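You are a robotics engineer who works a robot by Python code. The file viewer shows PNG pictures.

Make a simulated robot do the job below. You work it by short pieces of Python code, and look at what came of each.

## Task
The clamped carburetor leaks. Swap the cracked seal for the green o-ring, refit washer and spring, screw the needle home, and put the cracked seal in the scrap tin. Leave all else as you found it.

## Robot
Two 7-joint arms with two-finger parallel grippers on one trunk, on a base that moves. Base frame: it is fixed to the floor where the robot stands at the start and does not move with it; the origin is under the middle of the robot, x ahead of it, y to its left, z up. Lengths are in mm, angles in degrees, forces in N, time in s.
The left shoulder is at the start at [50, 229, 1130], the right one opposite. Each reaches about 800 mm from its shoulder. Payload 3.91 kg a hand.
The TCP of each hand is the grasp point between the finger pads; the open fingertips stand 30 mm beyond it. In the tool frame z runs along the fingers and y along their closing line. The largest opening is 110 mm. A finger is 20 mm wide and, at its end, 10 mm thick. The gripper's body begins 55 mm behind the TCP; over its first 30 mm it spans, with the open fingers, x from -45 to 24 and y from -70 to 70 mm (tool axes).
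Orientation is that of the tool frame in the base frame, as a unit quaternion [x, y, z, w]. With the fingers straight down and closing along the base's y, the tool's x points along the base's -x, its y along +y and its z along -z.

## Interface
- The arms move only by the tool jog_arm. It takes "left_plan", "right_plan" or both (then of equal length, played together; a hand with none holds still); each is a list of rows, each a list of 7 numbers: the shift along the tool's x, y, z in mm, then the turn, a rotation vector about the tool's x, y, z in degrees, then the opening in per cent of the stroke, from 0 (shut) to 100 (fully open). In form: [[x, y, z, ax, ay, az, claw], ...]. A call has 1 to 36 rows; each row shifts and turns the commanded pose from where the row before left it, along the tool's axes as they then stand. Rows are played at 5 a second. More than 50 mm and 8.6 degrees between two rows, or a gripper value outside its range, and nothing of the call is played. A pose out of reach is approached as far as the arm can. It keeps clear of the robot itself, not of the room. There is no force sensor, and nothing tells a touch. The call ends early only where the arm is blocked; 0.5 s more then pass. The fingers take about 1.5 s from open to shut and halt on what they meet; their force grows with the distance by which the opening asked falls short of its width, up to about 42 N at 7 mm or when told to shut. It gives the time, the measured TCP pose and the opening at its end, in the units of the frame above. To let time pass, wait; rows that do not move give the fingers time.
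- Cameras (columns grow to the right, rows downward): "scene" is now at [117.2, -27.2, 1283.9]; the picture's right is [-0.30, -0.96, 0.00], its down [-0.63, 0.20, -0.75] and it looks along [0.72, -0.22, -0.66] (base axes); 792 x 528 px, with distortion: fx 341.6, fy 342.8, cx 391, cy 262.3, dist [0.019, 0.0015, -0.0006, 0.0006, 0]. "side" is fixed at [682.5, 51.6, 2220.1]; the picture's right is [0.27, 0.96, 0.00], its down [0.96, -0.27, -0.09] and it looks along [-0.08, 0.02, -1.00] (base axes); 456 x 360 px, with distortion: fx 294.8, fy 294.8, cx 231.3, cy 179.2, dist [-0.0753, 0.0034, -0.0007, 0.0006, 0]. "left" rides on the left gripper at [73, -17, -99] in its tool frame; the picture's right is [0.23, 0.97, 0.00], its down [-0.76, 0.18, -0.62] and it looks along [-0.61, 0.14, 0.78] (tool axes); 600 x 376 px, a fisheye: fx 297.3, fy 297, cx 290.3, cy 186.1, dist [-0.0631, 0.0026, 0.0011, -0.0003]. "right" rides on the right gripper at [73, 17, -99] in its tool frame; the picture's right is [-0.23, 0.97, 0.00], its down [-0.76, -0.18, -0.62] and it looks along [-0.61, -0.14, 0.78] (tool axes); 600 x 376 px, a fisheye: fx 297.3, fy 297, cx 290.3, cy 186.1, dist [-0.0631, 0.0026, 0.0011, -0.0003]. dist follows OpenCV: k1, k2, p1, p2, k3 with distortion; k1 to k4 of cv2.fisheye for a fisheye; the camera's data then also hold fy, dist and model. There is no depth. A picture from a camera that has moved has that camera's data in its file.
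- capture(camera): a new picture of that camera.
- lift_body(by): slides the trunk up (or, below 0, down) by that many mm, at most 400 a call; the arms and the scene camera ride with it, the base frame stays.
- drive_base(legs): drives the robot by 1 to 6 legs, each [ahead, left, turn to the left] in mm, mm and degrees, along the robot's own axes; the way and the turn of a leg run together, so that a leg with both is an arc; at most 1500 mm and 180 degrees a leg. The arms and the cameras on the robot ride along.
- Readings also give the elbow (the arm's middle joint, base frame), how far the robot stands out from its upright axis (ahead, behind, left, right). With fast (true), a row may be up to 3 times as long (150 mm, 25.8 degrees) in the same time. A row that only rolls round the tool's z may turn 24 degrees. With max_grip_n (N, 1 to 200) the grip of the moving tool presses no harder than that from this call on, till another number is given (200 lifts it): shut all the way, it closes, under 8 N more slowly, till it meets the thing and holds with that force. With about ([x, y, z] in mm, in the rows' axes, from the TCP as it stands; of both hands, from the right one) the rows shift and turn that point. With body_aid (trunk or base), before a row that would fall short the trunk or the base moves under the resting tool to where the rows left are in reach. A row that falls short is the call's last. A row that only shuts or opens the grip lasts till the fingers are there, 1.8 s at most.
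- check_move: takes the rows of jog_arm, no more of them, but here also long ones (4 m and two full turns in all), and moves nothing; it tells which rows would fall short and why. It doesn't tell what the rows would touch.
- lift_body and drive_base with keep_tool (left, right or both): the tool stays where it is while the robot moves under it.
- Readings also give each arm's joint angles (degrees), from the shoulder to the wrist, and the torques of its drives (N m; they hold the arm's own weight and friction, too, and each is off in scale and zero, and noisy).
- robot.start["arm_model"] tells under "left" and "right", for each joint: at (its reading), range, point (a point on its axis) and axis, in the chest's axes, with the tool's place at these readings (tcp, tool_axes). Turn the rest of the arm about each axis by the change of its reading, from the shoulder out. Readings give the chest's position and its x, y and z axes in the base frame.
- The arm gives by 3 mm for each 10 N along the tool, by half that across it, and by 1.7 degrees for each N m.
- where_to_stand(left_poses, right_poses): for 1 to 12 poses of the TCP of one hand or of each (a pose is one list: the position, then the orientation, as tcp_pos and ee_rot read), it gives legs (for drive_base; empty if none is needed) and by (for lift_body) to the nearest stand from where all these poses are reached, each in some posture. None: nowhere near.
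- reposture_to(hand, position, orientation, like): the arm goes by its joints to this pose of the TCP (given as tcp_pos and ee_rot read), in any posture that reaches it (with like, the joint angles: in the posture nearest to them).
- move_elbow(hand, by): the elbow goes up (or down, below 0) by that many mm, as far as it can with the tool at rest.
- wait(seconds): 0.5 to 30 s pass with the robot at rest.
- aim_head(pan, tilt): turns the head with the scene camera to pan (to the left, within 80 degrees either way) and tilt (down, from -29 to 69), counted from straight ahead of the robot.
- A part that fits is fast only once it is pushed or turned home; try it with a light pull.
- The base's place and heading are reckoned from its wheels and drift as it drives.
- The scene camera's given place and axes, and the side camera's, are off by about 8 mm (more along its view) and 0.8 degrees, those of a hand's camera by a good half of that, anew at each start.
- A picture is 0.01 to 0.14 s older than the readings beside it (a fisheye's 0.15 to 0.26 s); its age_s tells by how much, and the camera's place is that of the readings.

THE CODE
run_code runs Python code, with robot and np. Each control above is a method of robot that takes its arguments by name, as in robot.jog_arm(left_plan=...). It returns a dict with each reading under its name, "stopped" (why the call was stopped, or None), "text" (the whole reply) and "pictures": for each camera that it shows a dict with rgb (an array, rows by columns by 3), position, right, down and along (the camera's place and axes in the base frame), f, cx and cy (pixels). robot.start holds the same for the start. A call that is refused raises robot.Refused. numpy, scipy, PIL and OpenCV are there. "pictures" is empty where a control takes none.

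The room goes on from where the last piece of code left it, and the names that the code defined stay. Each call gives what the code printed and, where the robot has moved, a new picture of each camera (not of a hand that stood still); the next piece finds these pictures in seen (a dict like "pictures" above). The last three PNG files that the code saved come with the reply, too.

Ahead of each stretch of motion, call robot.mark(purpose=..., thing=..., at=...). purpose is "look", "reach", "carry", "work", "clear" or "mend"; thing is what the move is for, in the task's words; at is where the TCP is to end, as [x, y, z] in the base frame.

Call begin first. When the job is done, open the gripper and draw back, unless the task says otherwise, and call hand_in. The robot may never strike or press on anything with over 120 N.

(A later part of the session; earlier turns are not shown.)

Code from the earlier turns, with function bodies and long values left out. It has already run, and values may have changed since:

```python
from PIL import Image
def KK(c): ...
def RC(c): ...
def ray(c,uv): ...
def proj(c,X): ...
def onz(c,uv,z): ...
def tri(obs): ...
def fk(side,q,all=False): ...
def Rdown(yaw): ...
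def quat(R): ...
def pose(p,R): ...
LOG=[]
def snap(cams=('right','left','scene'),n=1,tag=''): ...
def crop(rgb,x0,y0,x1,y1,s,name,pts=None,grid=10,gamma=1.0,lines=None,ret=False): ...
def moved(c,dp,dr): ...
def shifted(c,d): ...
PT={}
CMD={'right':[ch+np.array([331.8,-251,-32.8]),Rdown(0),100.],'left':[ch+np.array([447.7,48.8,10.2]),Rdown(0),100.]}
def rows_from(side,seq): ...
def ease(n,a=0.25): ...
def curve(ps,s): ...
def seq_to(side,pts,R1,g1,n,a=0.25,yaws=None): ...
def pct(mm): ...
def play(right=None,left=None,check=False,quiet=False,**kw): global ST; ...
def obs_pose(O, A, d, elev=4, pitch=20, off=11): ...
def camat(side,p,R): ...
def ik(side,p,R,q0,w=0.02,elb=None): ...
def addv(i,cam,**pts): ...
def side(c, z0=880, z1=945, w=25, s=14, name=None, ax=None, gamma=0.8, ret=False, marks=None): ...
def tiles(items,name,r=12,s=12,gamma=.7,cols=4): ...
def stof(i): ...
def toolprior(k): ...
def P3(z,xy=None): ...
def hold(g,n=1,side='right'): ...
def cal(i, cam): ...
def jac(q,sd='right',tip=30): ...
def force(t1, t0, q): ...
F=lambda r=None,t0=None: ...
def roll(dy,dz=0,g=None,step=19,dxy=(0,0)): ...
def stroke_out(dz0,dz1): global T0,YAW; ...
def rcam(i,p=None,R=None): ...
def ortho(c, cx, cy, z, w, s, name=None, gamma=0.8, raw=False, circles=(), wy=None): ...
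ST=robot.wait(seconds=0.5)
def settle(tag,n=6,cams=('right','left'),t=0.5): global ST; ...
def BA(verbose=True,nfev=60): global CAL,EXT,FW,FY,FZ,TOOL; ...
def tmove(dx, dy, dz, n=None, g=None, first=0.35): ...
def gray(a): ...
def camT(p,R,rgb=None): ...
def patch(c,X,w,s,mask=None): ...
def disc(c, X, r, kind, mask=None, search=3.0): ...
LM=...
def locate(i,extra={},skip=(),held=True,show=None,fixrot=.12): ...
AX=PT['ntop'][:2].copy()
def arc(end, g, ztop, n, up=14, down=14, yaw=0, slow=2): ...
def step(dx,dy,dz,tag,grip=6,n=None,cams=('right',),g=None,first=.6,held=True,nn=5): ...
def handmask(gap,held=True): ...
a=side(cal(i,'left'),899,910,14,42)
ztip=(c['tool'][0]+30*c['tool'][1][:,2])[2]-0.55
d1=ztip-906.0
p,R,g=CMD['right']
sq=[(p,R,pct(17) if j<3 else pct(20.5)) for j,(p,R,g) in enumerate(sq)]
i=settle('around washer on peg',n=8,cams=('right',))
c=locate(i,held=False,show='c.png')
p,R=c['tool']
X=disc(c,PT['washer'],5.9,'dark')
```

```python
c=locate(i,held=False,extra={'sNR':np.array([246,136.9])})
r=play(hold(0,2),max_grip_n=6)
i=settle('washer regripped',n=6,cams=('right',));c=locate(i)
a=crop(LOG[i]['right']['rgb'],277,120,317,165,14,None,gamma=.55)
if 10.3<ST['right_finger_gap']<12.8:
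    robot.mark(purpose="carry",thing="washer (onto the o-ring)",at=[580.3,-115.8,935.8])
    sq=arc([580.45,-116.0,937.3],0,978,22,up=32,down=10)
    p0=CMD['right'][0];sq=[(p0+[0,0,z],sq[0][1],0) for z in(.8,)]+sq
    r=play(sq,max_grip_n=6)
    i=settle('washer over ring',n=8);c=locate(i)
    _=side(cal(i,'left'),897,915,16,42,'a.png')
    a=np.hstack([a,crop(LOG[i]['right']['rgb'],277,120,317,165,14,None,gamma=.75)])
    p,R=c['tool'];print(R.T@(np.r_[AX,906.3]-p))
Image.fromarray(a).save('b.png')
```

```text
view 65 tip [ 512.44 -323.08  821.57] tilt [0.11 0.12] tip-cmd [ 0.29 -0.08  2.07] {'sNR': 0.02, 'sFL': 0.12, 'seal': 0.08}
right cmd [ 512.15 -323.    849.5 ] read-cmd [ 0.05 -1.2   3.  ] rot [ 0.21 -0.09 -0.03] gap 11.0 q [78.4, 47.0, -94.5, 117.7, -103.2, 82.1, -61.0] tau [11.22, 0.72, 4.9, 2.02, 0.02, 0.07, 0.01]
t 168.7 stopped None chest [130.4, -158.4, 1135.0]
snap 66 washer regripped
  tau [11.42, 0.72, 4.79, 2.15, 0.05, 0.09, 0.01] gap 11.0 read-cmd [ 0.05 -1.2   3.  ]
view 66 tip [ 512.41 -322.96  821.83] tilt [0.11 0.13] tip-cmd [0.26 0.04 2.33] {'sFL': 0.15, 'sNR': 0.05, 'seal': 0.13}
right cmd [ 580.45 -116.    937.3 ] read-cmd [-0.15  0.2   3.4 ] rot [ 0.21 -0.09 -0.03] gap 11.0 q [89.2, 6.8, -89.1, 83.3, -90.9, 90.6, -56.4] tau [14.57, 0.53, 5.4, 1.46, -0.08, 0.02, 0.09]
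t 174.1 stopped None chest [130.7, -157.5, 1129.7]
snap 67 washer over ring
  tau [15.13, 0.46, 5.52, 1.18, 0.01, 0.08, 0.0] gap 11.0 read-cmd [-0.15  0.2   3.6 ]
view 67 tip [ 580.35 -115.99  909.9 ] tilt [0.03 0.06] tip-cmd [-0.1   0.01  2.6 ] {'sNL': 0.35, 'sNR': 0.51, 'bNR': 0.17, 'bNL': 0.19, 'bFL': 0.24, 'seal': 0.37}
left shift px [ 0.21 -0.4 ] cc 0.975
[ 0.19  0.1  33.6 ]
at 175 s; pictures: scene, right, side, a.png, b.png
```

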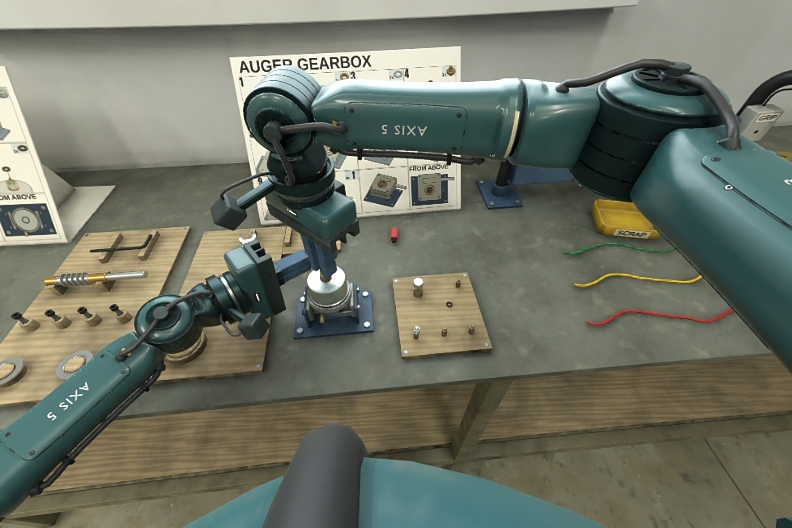

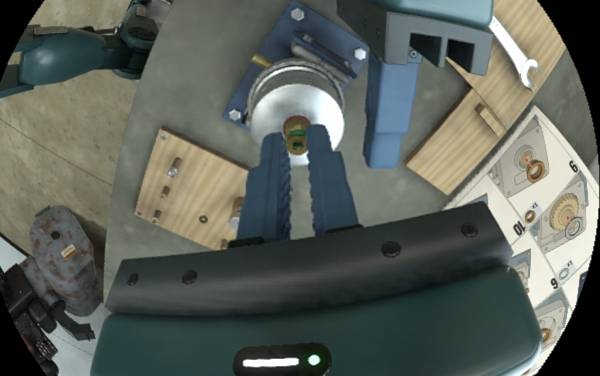

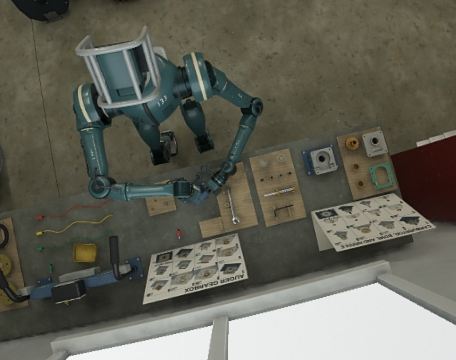

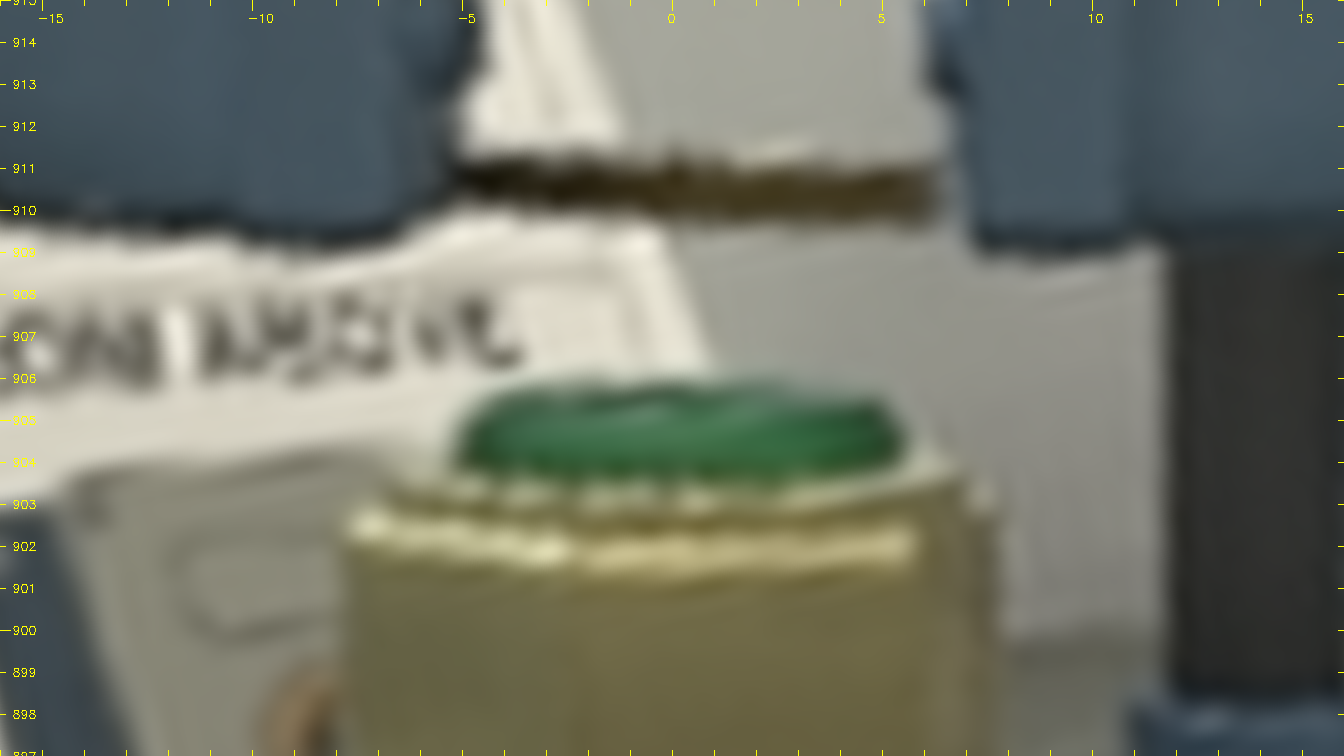

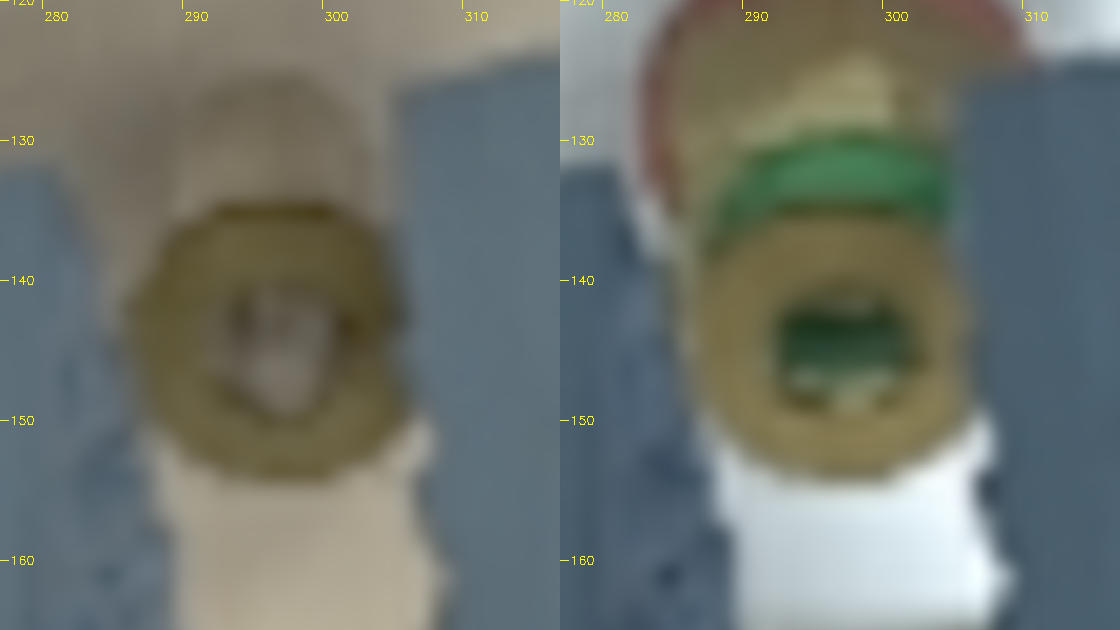

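```python
T0=np.array([14.9,0.3,5.48,1.1,0.015,0.087,0.02])
i,c=step(-0.15,0.25,4.0,'washer on ring',grip=6,cams=('right','left'),first=.4,nn=8,n=4)
_=side(cal(i,'left'),897,915,16,42,'a.png')
p,R=c['tool'];print(R.T@(np.r_[AX,906.3]-p))
_=ortho(c,AX[0],AX[1],907.4,12,26,'b.png',circles=[(AX[0],AX[1],907.4,5.9),(AX[0],AX[1],891,8.2)])
```

```text
t 175.5 stopped None chest [130.7, -157.5, 1129.7]
snap 68 washer on ring
  tau [14.47, 0.11, 5.43, 1.01, 0.05, 0.09, 0.0] gap 11.0 read-cmd [-0.44 -0.46  4.  ]
  F [-0.15  0.04 -0.41  0.02]
view 68 tip [ 580.51 -116.05  906.3 ] tilt [0.17 0.08] tip-cmd [-0.23 -0.11  3.  ] {'sNL': 0.41, 'sNR': 0.54, 'bNR': 0.15, 'bNL': 0.12, 'bFL': 0.3, 'seal': 0.27}
left shift px [ 0.25 -0.43] cc 0.972
[ 0.35  0.02 30.  ]
at 176 s; pictures: scene, right, side, a.png, b.png
```

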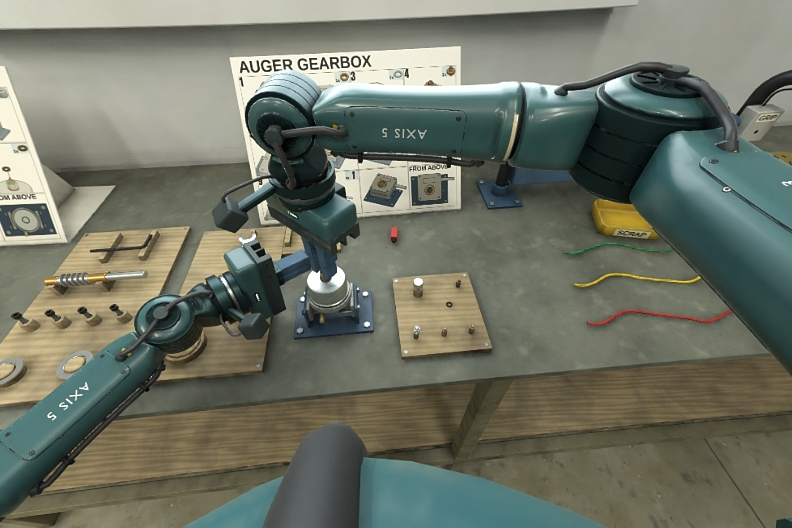

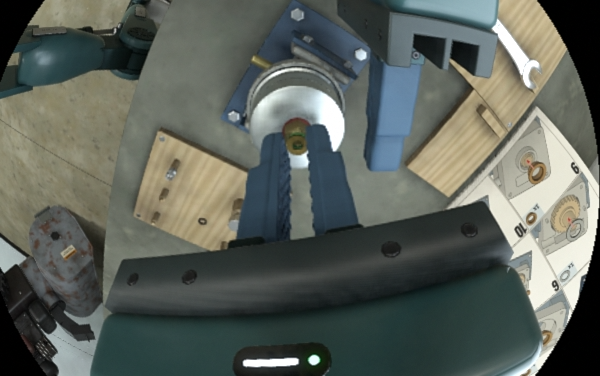

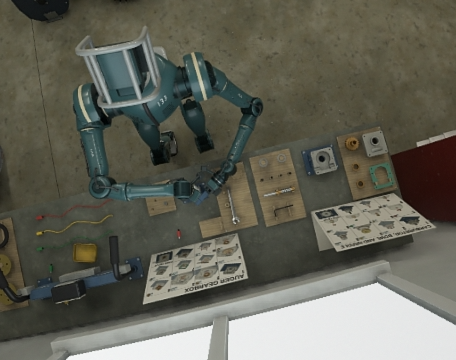

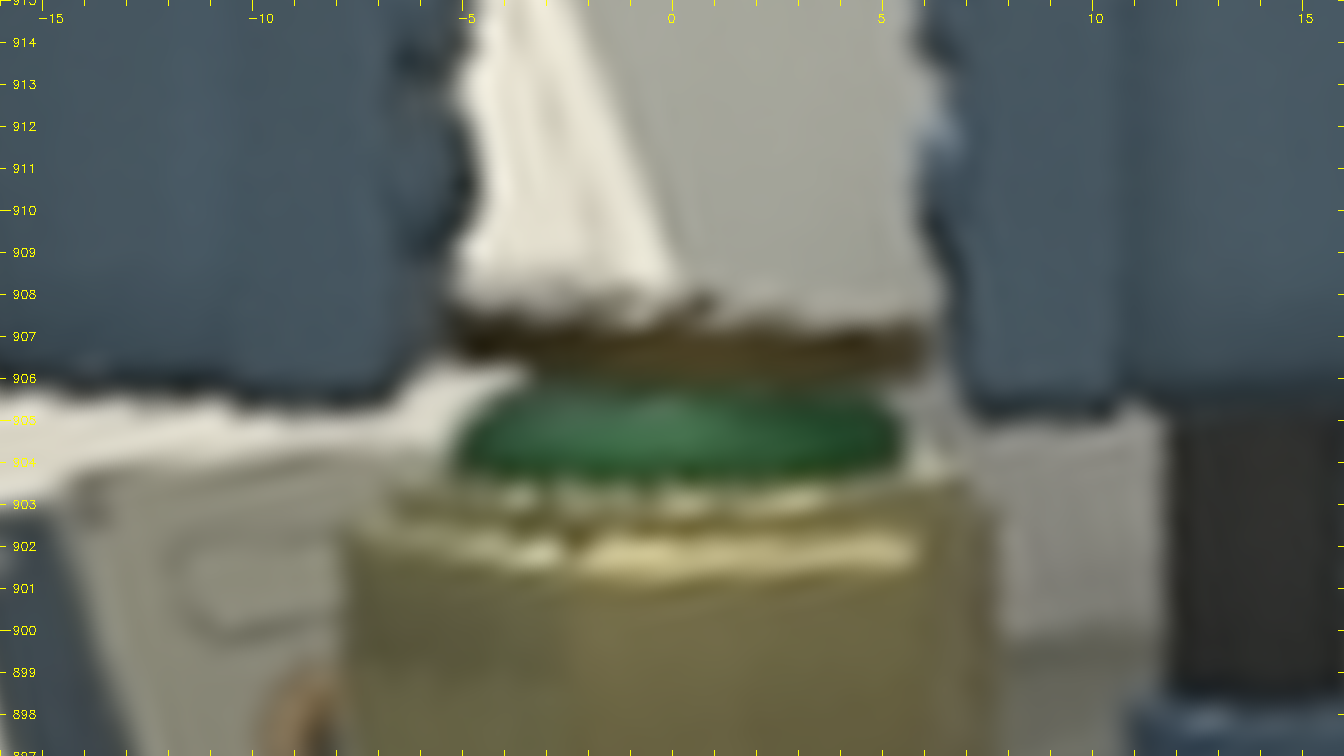

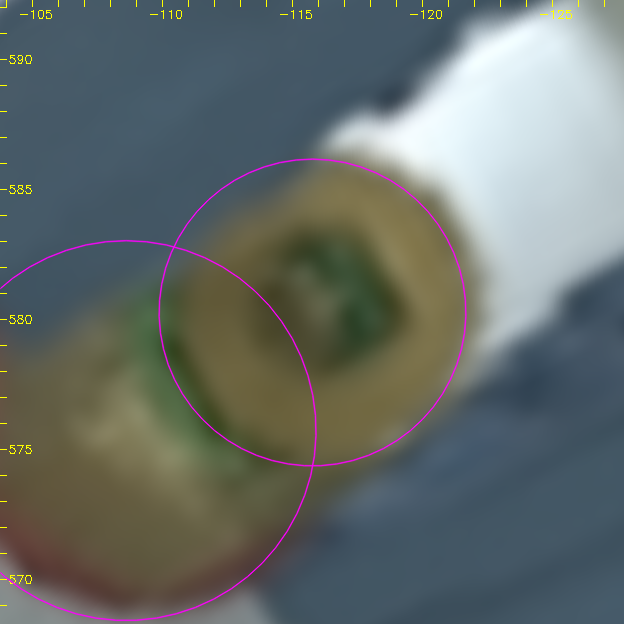

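```python
robot.mark(purpose="clear",thing="washer",at=[580.4,-116,950])
r=play(hold(pct(19),2),max_grip_n=6)
i=settle('washer placed',n=8);c=locate(i,held=False)
Image.fromarray(np.vstack([side(cal(k,'left'),900,909,12,48,gamma=.7) for k in (31,i)])).save('a.png')
Image.fromarray(np.hstack([ortho(LOG[k]['cam'],AX[0],AX[1],907.4,11,26,circles=[(AX[0],AX[1],907.4,5.9),(AX[0],AX[1],891,8.2)]) for k in (31,i)])).save('b.png')
```

```text
right cmd [ 580.74 -115.94  933.3 ] read-cmd [ 0.96 -0.46  2.5 ] rot [ 0.27 -0.24 -0.03] gap 18.9 q [88.8, 6.8, -89.4, 83.3, -91.3, 90.1, -56.4] tau [14.67, 0.16, 5.38, 1.08, 0.0, 0.1, 0.0]
t 176.8 stopped None chest [130.7, -157.5, 1129.7]
snap 69 washer placed
  tau [14.82, 0.09, 5.47, 1.05, 0.05, 0.09, 0.01] gap 18.9 read-cmd [ 0.96 -0.46  2.6 ]
view 69 tip [ 580.54 -116.13  905.5 ] tilt [0.16 0.13] tip-cmd [-0.2  -0.19  2.2 ] {'sNL': 0.27, 'sNR': 0.5, 'bFR': 1.52, 'bNR': 0.26, 'bNL': 0.02, 'bFL': 0.47, 'seal': 0.41}
left shift px [ 0.24 -0.37] cc 0.973
left shift px [ 0.28 -0.43] cc 0.972
at 177 s; pictures: scene, right, side, a.png, b.png
```

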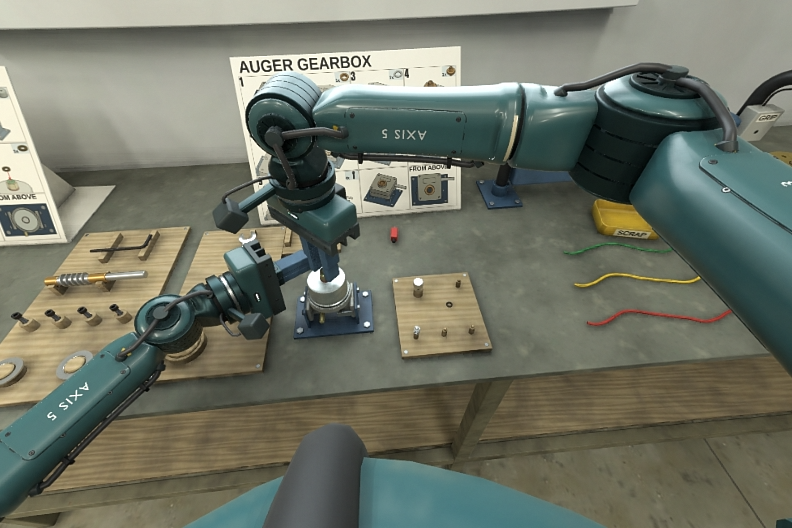

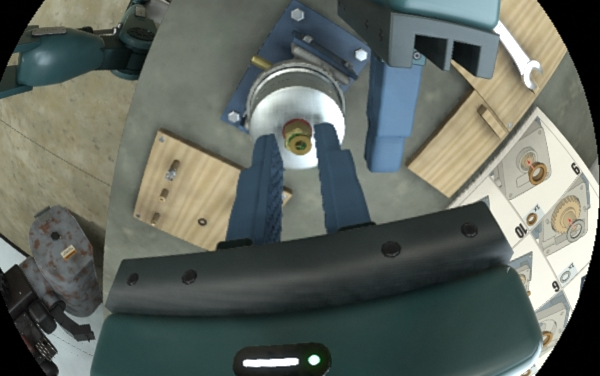

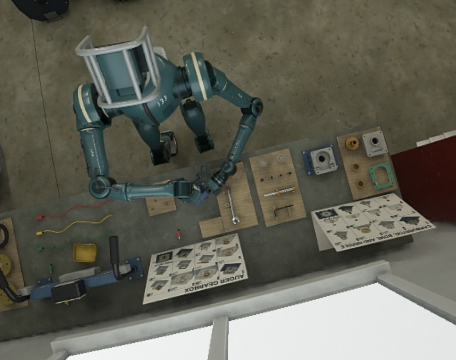

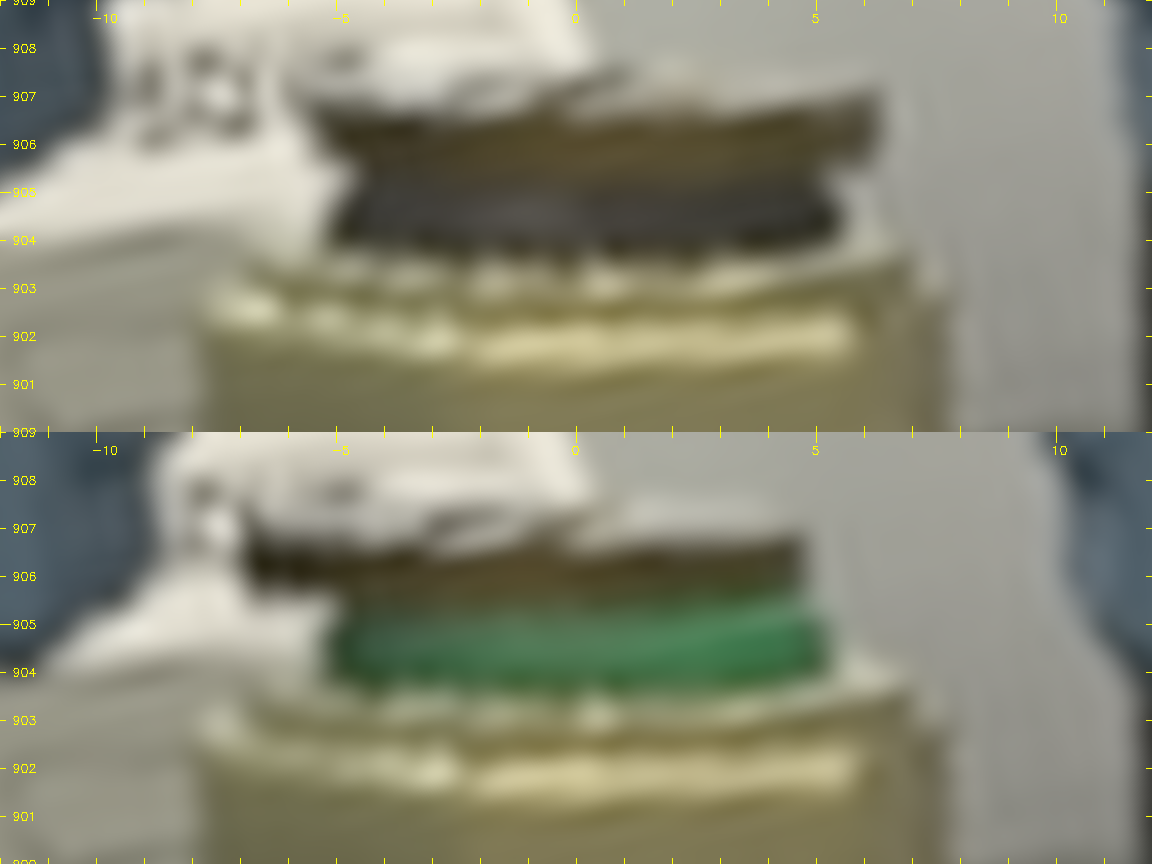

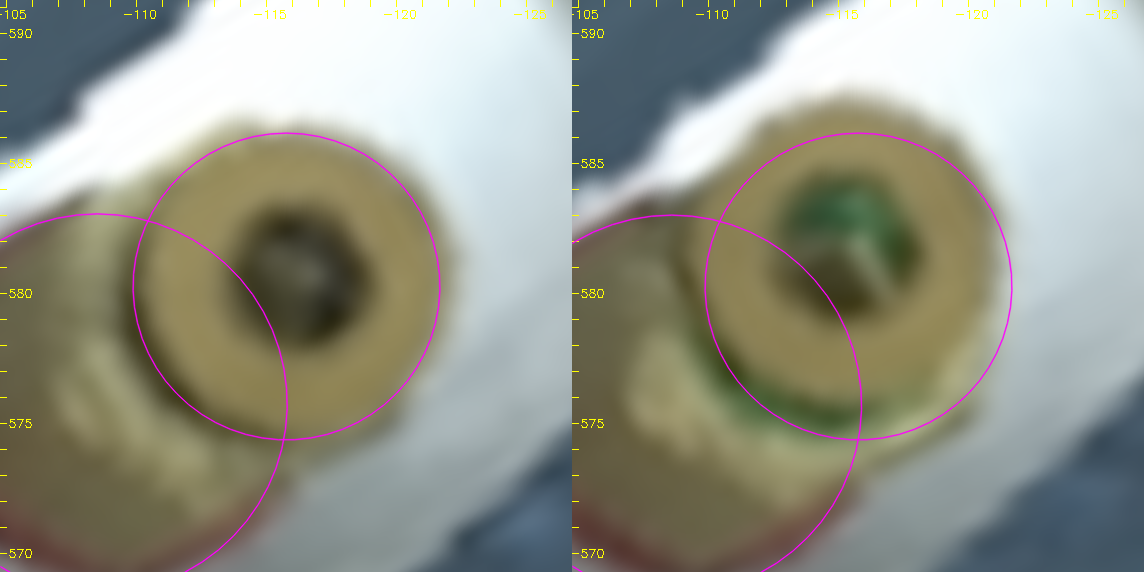

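```python
robot.mark(purpose="mend",thing="washer (slid off centre; nudge it back)",at=[580.5,-116.1,935.5])
r=play(hold(pct(12.3),2),max_grip_n=6)
i=settle('washer nudged',n=8,t=1.3);c=locate(i,held=False,skip=('bFR',))
Image.fromarray(np.vstack([side(cal(k,'left'),900,909,12,48,gamma=.7) for k in (69,i)])).save('a.png')
Image.fromarray(np.hstack([ortho(LOG[k]['cam'],AX[0],AX[1],907.4,11,26,circles=[(AX[0],AX[1],907.4,5.9),(AX[0],AX[1],891,8.2)]) for k in (31,i)])).save('b.png')
```

```text
right cmd [ 580.74 -115.94  933.3 ] read-cmd [ 0.96 -0.46  2.6 ] rot [ 0.27 -0.24 -0.03] gap 13.4 q [88.8, 6.8, -89.4, 83.3, -91.3, 90.1, -56.4] tau [14.69, 0.12, 5.55, 1.2, 0.03, 0.08, 0.01]
t 178.9 stopped None chest [130.7, -157.5, 1129.7]
snap 70 washer nudged
  tau [14.96, 0.07, 5.55, 1.06, 0.02, 0.1, 0.02] gap 11.7 read-cmd [ 0.96 -0.46  2.6 ]
view 70 tip [ 580.56 -116.18  905.2 ] tilt [0.1  0.12] tip-cmd [-0.17 -0.24  1.9 ] {'sNL': 0.38, 'sNR': 0.71, 'bNR': 0.14, 'bNL': 0.11, 'bFL': 0.24, 'seal': 0.34}
left shift px [ 0.28 -0.43] cc 0.972
left shift px [ 0.28 -0.42] cc 0.974
at 180 s; pictures: scene, right, side, a.png, b.png
```

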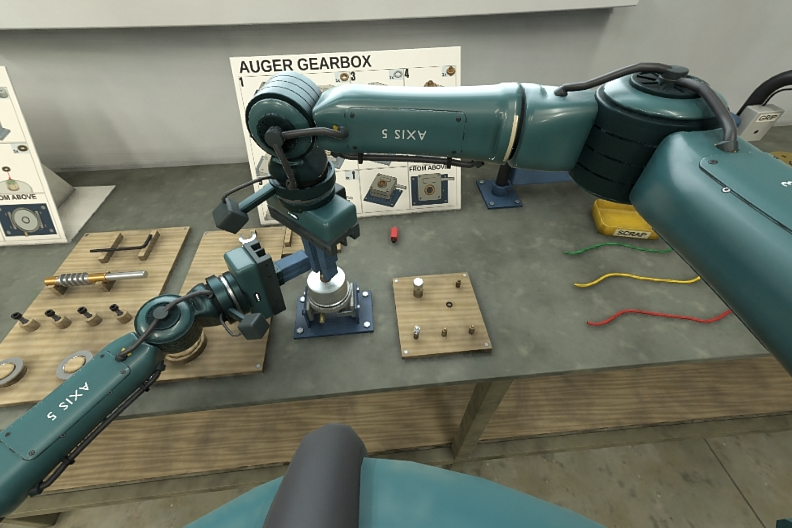

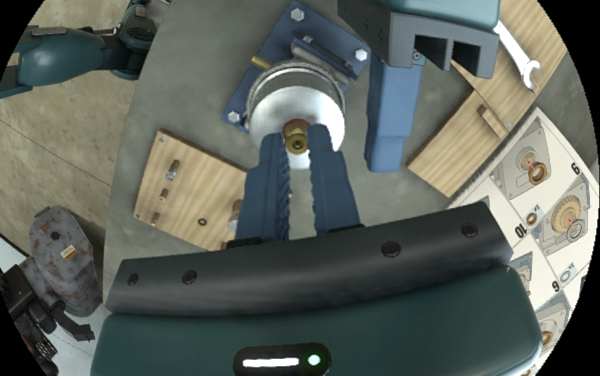

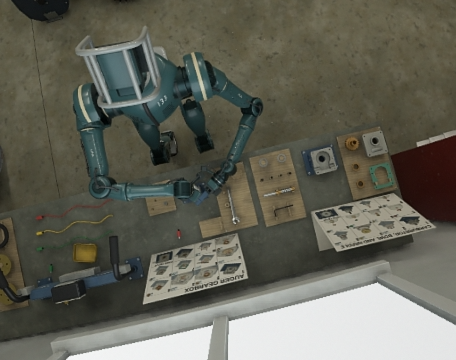

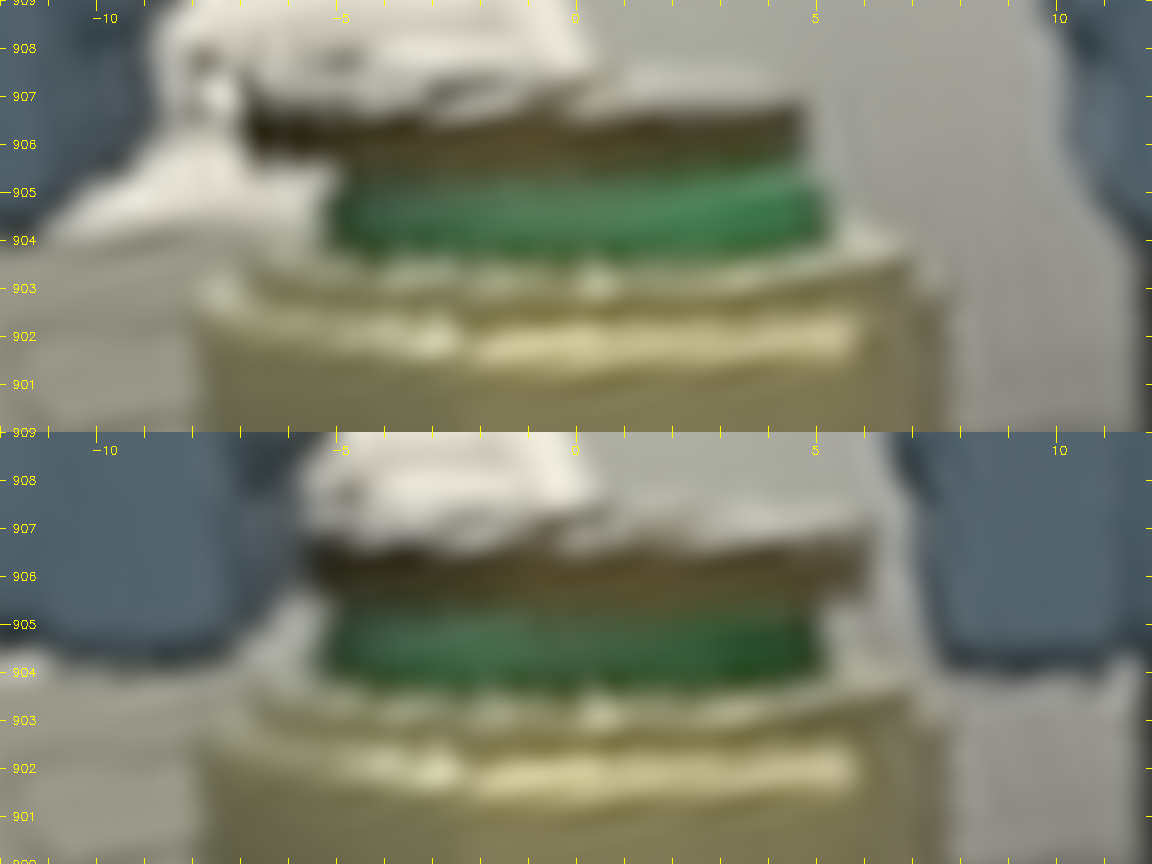

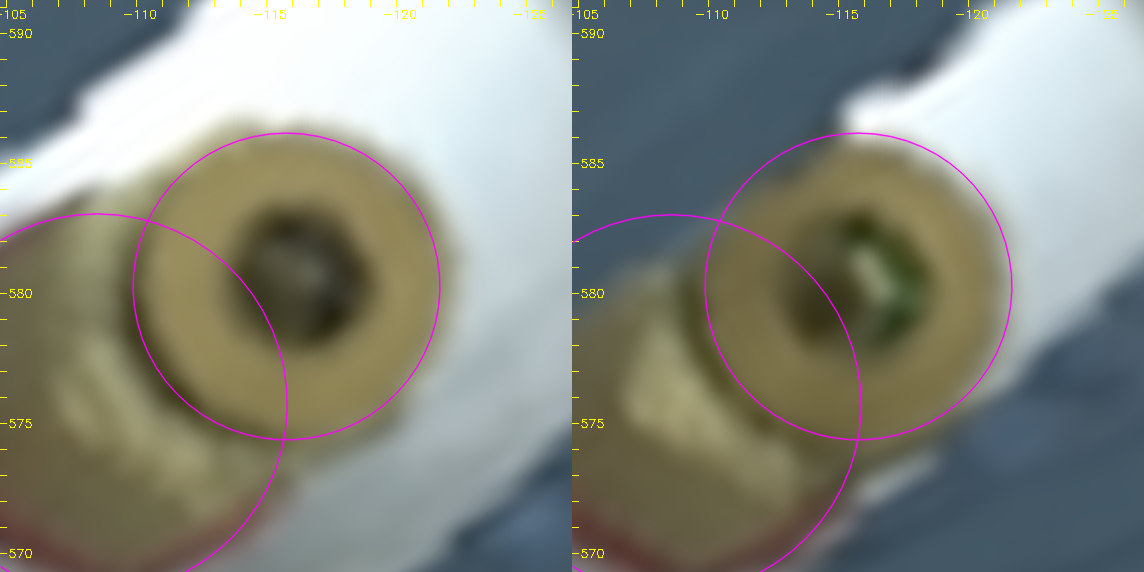

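```python
robot.mark(purpose="clear",thing="washer",at=[580.4,-116,950])
r=play(hold(pct(19),2),max_grip_n=6)
i=settle('washer free',n=8);c=locate(i,held=False,skip=('bFR',))
Image.fromarray(np.vstack([side(cal(k,'left'),900,909,12,48,gamma=.7) for k in (70,i)])).save('a.png')
Image.fromarray(np.hstack([ortho(LOG[k]['cam'],AX[0],AX[1],907.4,11,26,circles=[(AX[0],AX[1],907.4,5.9),(AX[0],AX[1],891,8.2)]) for k in (31,i)])).save('b.png')
```

```text
right cmd [ 580.74 -115.94  933.3 ] read-cmd [ 0.96 -0.46  2.6 ] rot [ 0.27 -0.24 -0.03] gap 19.1 q [88.8, 6.8, -89.4, 83.3, -91.3, 90.1, -56.4] tau [14.58, 0.1, 5.61, 1.2, 0.02, 0.09, 0.03]
t 181.1 stopped None chest [130.7, -157.5, 1129.7]
snap 71 washer free
  tau [14.81, 0.08, 5.44, 1.08, 0.03, 0.09, 0.02] gap 19.1 read-cmd [ 0.96 -0.46  2.6 ]
view 71 tip [ 580.56 -116.18  905.18] tilt [0.1  0.11] tip-cmd [-0.17 -0.24  1.88] {'sNL': 0.36, 'sNR': 0.67, 'bNR': 0.14, 'bNL': 0.12, 'bFL': 0.25, 'seal': 0.33}
left shift px [ 0.28 -0.42] cc 0.974
left shift px [ 0.29 -0.42] cc 0.976
at 182 s; pictures: scene, right, side, a.png, b.png
```

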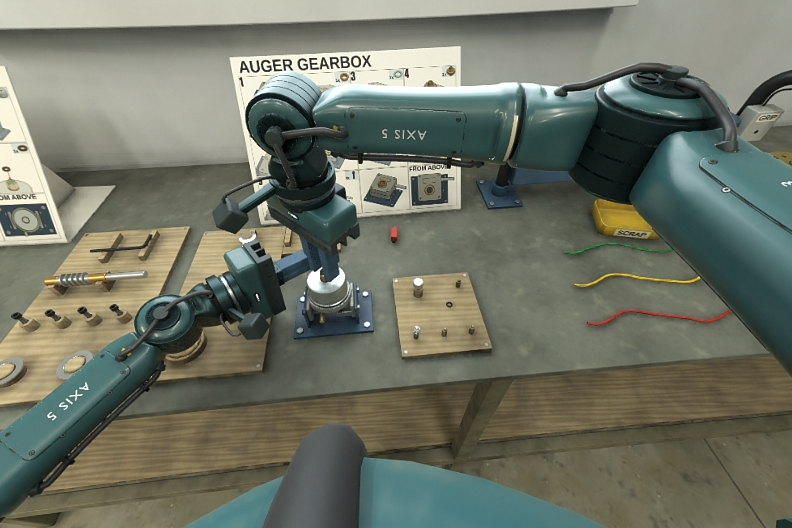

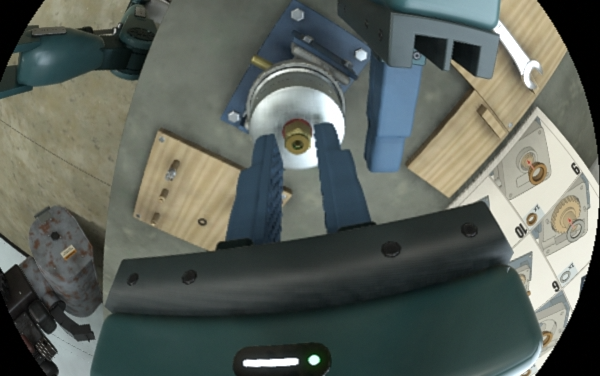

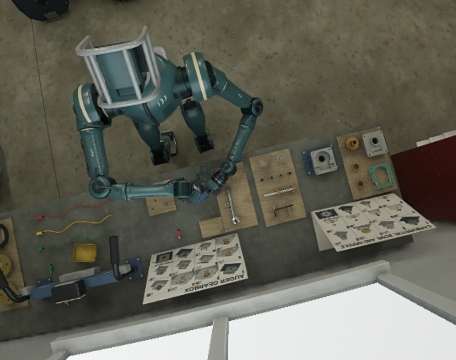

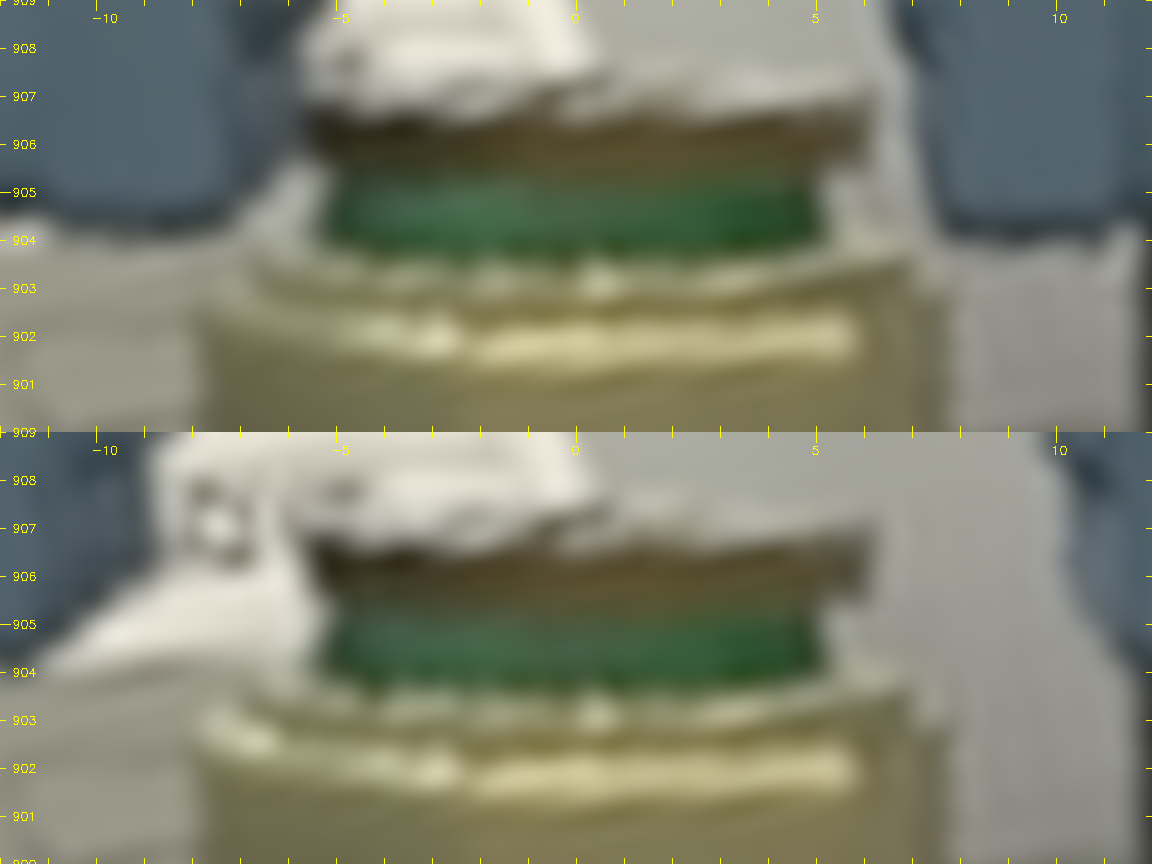

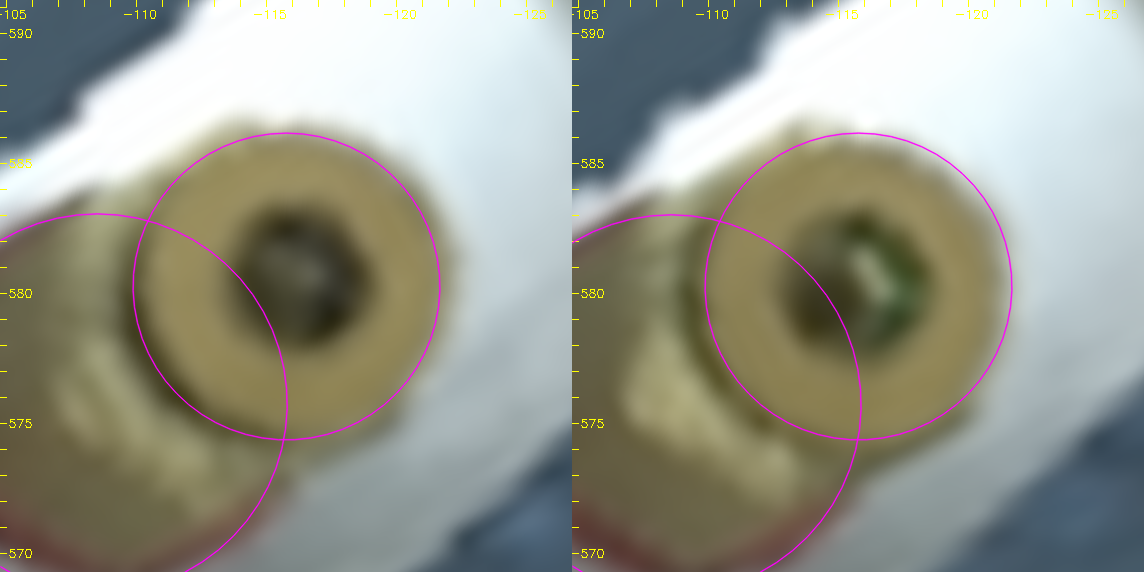

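```python
LM.pop('bFR');LM['bFR']=(5.,'bolt')
robot.mark(purpose="reach",thing="spring",at=[515.5,-238.3,854.7])
sq=arc([515.45,-238.2,852.8],pct(19),975,18,up=8,down=34)
r=play(sq,max_grip_n=4)
i=settle('around spring on peg',n=8,cams=('right',));c=locate(i,held=False)
p,R=c['tool'];print(R.T@(PT['p1']-p))
Image.fromarray(np.hstack([crop(LOG[k]['right']['rgb'],272,115,322,170,13,None,gamma=.65) for k in (29,i)])).save('b.png')
```

```text
right cmd [ 515.45 -238.2   852.8 ] read-cmd [ 1.65 -2.4   1.8 ] rot [ 0.21 -0.09 -0.03] gap 19.1 q [80.0, 31.2, -94.9, 111.3, -101.8, 83.6, -51.8] tau [12.05, -0.13, 5.27, 1.76, 0.05, 0.05, -0.04]
t 185.6 stopped None chest [130.7, -157.5, 1129.7]
snap 72 around spring on peg
  tau [12.81, 0.05, 5.21, 2.14, 0.0, 0.08, 0.03] gap 19.1 read-cmd [ 1.65 -2.2   1.9 ]
view 72 tip [ 517.18 -238.45  824.15] tilt [0.16 0.1 ] tip-cmd [ 1.73 -0.25  1.35] {'sFL': 0.12, 'sNL': 0.38, 'sNR': 0.18, 'bNR': 0.41, 'bFR': 0.24}
[ 1.34 -0.99 32.25]
at 186 s; pictures: scene, right, side, b.png
```

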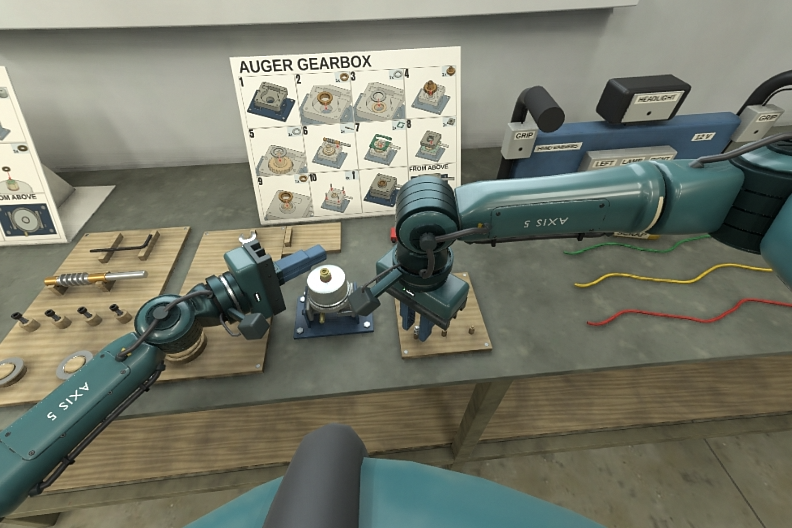

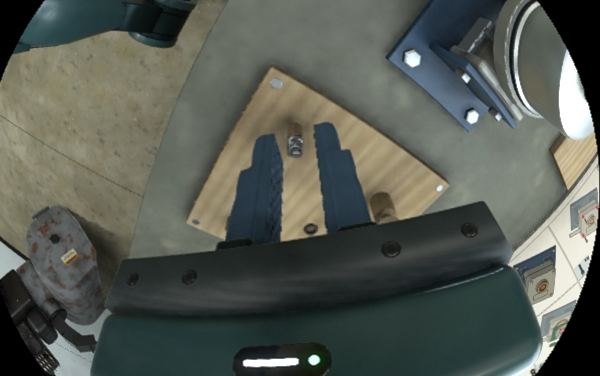

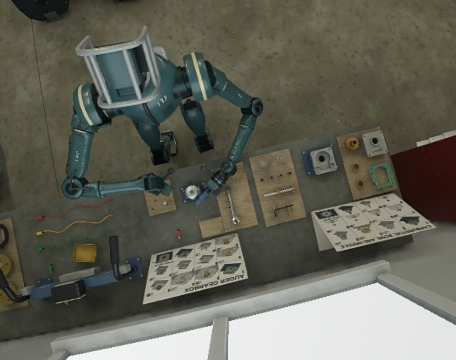

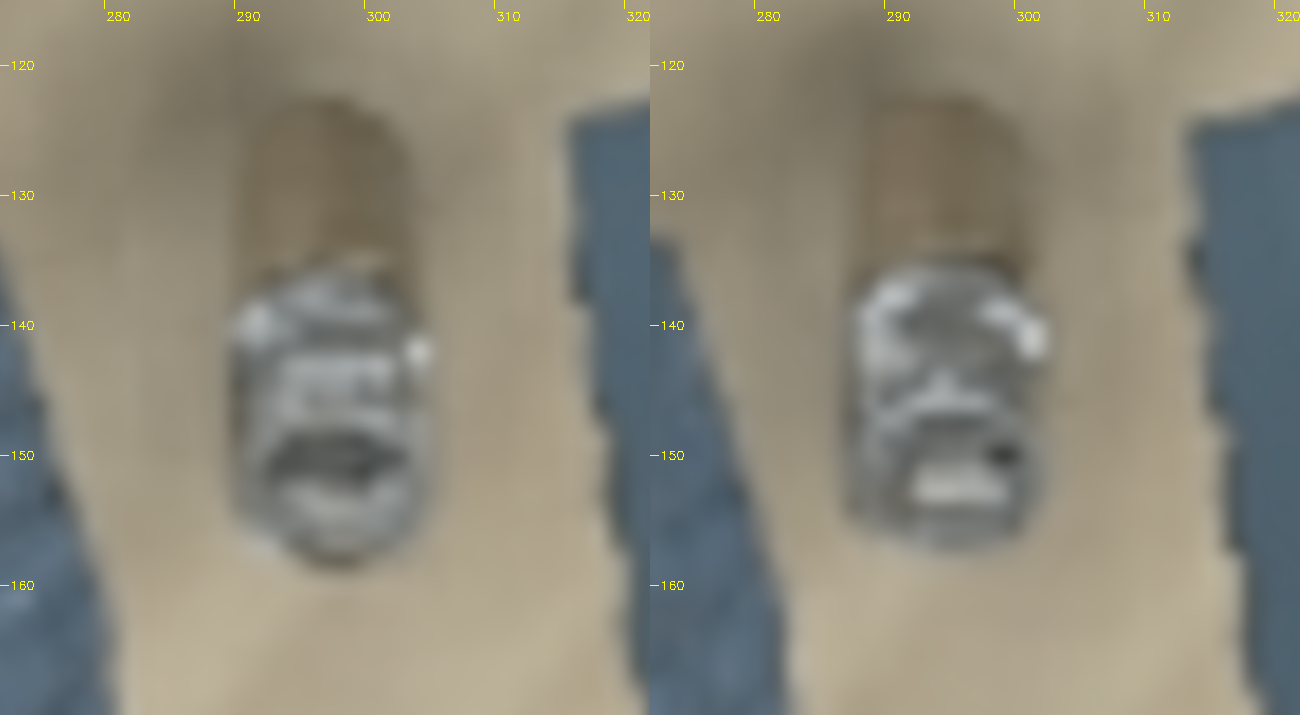

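```python
for i,l in enumerate(LOG): print(i,l['tag'],[k for k in l if k in('left','right','scene','side')], np.round(l['st'].get('right_tcp_pos',[0,0,0]),1) if 'right_tcp_pos' in l['st'] else '')
print(ST.keys())
crop(LOG[72]['right']['rgb'],240,90,360,190,8,'a.png')
Image.fromarray(LOG[72]['right']['rgb'].astype(np.uint8)).save('b.png')
```

```text
0 after drive ['right', 'left', 'scene'] [ 462.1 -409.  1096.9]
1 standoff ['right', 'left', 'scene'] [ 526.1 -285.1 1019.6]
2 above needle ['right', 'left', 'scene'] [ 579.2 -115.7  968.7]
3 needle gripped ['right', 'left'] [ 580.9 -115.7  949.1]
4 turn 160 ['right', 'left'] [ 580.6 -116.5  951.7]
5 turn 320 ['right', 'left'] [ 580.7 -114.7  949.7]
6 open after stroke 1 ['right', 'left'] [ 580.6 -115.2  949.8]
7 turn 640 ['right', 'left'] [ 581.3 -115.1  952.2]
8 open ['left'] [ 581.9 -116.1  951.9]
9 turned ['right', 'left'] [ 580.5 -115.7  954.2]
10 pull ['left'] [ 580.5 -115.7  954.2]
11 open ['left'] [ 580.8 -115.5  954.1]
12 turned ['right', 'left'] [ 580.2 -115.4  952.6]
13 open ['left'] [ 580.8 -116.2  952.9]
14 turned ['right', 'left'] [ 581.6 -116.2  957.7]
15 needle lifted ['right', 'left'] [ 582.5 -116.3  980.5]
16 needle lifted, settled ['right', 'left'] [ 582.5 -116.2  980.1]
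17 over holder ['right'] [ 595.9 -257.1  891.8]
18 in holder ['right'] [ 593.9 -256.2  867.4]
19 in holder 2 ['right'] [ 595.3 -256.5  864. ]
20 needle released ['right'] [ 593.4 -256.9  864.7]
21 around spring ['right', 'left'] [ 581.8 -115.1  943.5]
22 spring gripped ['right', 'left'] [ 581.4 -114.4  940.4]
23 spring over p1 ['right', 'left'] [ 515.1 -236.9  863.5]
24 spring over p1 b ['right'] [ 516.5 -239.4  860.3]
25 immediate ['right'] [ 514.7 -239.2  860.2]
26 spring over p1 c ['right'] [ 514.7 -239.1  860.2]
27 spring on pin ['right'] [ 515.9 -238.5  858.7]
28 spring on peg ['right'] [ 515.2 -238.6  855.2]
29 spring released ['right'] [ 515.2 -238.6  855.2]
30 around washer ['right', 'left'] [ 579.3 -115.8  935.3]
31 around washer 2 ['right', 'left'] [ 580.  -117.   936.9]
32 washer gripped ['right', 'left'] [ 580.  -117.   936.8]
33 washer lifted ['right', 'left'] [ 580.5 -117.7  940.1]
34 washer over p3 ['right', 'left'] [ 512.  -322.4  857.8]
35 washer over p3 b ['right'] [ 512.8 -322.4  858.8]
36 washer over p3 c ['right'] [ 513.2 -323.   858.1]
37 washer on pin ['right'] [ 512.  -323.1  854.2]
38 washer on peg ['right'] [ 511.8 -322.6  853.1]
39 washer released ['right'] [ 511.8 -322.6  853.1]
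40 over seal ['right', 'left'] [ 581.  -115.7  939.7]
41 over seal b ['right', 'left'] [ 581.  -115.7  939.7]
42 narrowed ['right', 'left'] [ 581.  -115.7  939.7]
43 set 12.6 ['right', 'left'] [ 581.  -115.7  939.7]
44 tips on collar ['right', 'left'] [ 580.5 -115.9  936.3]
45 tips centred ['right', 'left'] [ 580.1 -114.8  936.4]
46 seal gripped ['right', 'left'] [ 580.  -114.6  936.4]
47 seal lifted ['right', 'left'] [ 579.5 -114.8  938.7]
48 seal at board ['right', 'left'] [ 566.1 -302.6  838.8]
49 seal released ['right'] [ 566.  -302.5  838.8]
50 around green ['right', 'left'] [ 509.2 -294.4  841.2]
51 tips on board ['right'] [ 509.  -294.1  839.2]
52 green gripped ['right'] [ 509.  -294.1  839.2]
53 green over seat ['right', 'left'] [ 581.5 -115.9  939. ]
54 green at seat ['right', 'left'] [ 580.5 -116.7  935.5]
55 green at seat b ['right', 'left'] [ 580.6 -115.7  934.8]
56 green at seat c ['right', 'left'] [ 581.1 -115.8  934.8]
57 green at seat d ['right', 'left'] [ 581.  -116.   934.8]
58 green at seat e ['right', 'left'] [ 580.9 -115.8  934.7]
59 green at seat f ['right', 'left'] [ 581.2 -115.   936.2]
60 green at seat g ['right', 'left'] [ 581.9 -116.4  934.7]
61 green released ['right', 'left'] [ 581.9 -116.4  934.7]
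62 shut above ring ['right', 'left'] [ 582.  -116.5  937.6]
63 ring pressed ['right', 'left'] [ 581.6 -115.9  937.1]
64 look at ring ['right', 'left'] [ 581.2 -114.5  940.9]
65 around washer on peg ['right'] [ 512.2 -324.2  852.4]
66 washer regripped ['right'] [ 512.2 -324.2  852.5]
67 washer over ring ['right', 'left'] [ 580.3 -115.8  940.9]
68 washer on ring ['right', 'left'] [ 580.3 -116.4  937.3]
69 washer placed ['right', 'left'] [ 581.7 -116.4  935.9]
70 washer nudged ['right', 'left'] [ 581.7 -116.4  935.9]
71 washer free ['right', 'left'] [ 581.7 -116.4  935.9]
72 around spring on peg ['right'] [ 517.1 -240.4  854.7]
dict_keys(['stopped', 'text', 'clock', 'left_tcp_pos', 'left_ee_rot', 'left_finger_gap', 'left_joint angles', 'left_joint torques', 'left_elbow', 'right_tcp_pos', 'right_ee_rot', 'right_finger_gap', 'right_joint angles', 'right_joint torques', 'right_elbow', 'trunk travel left (down, up)', 'robot x, y, heading', 'stands out', 'chest position', 'chest axes', 'head pan, tilt', 'pictures'])
at 186 s; pictures: a.png, b.png
```

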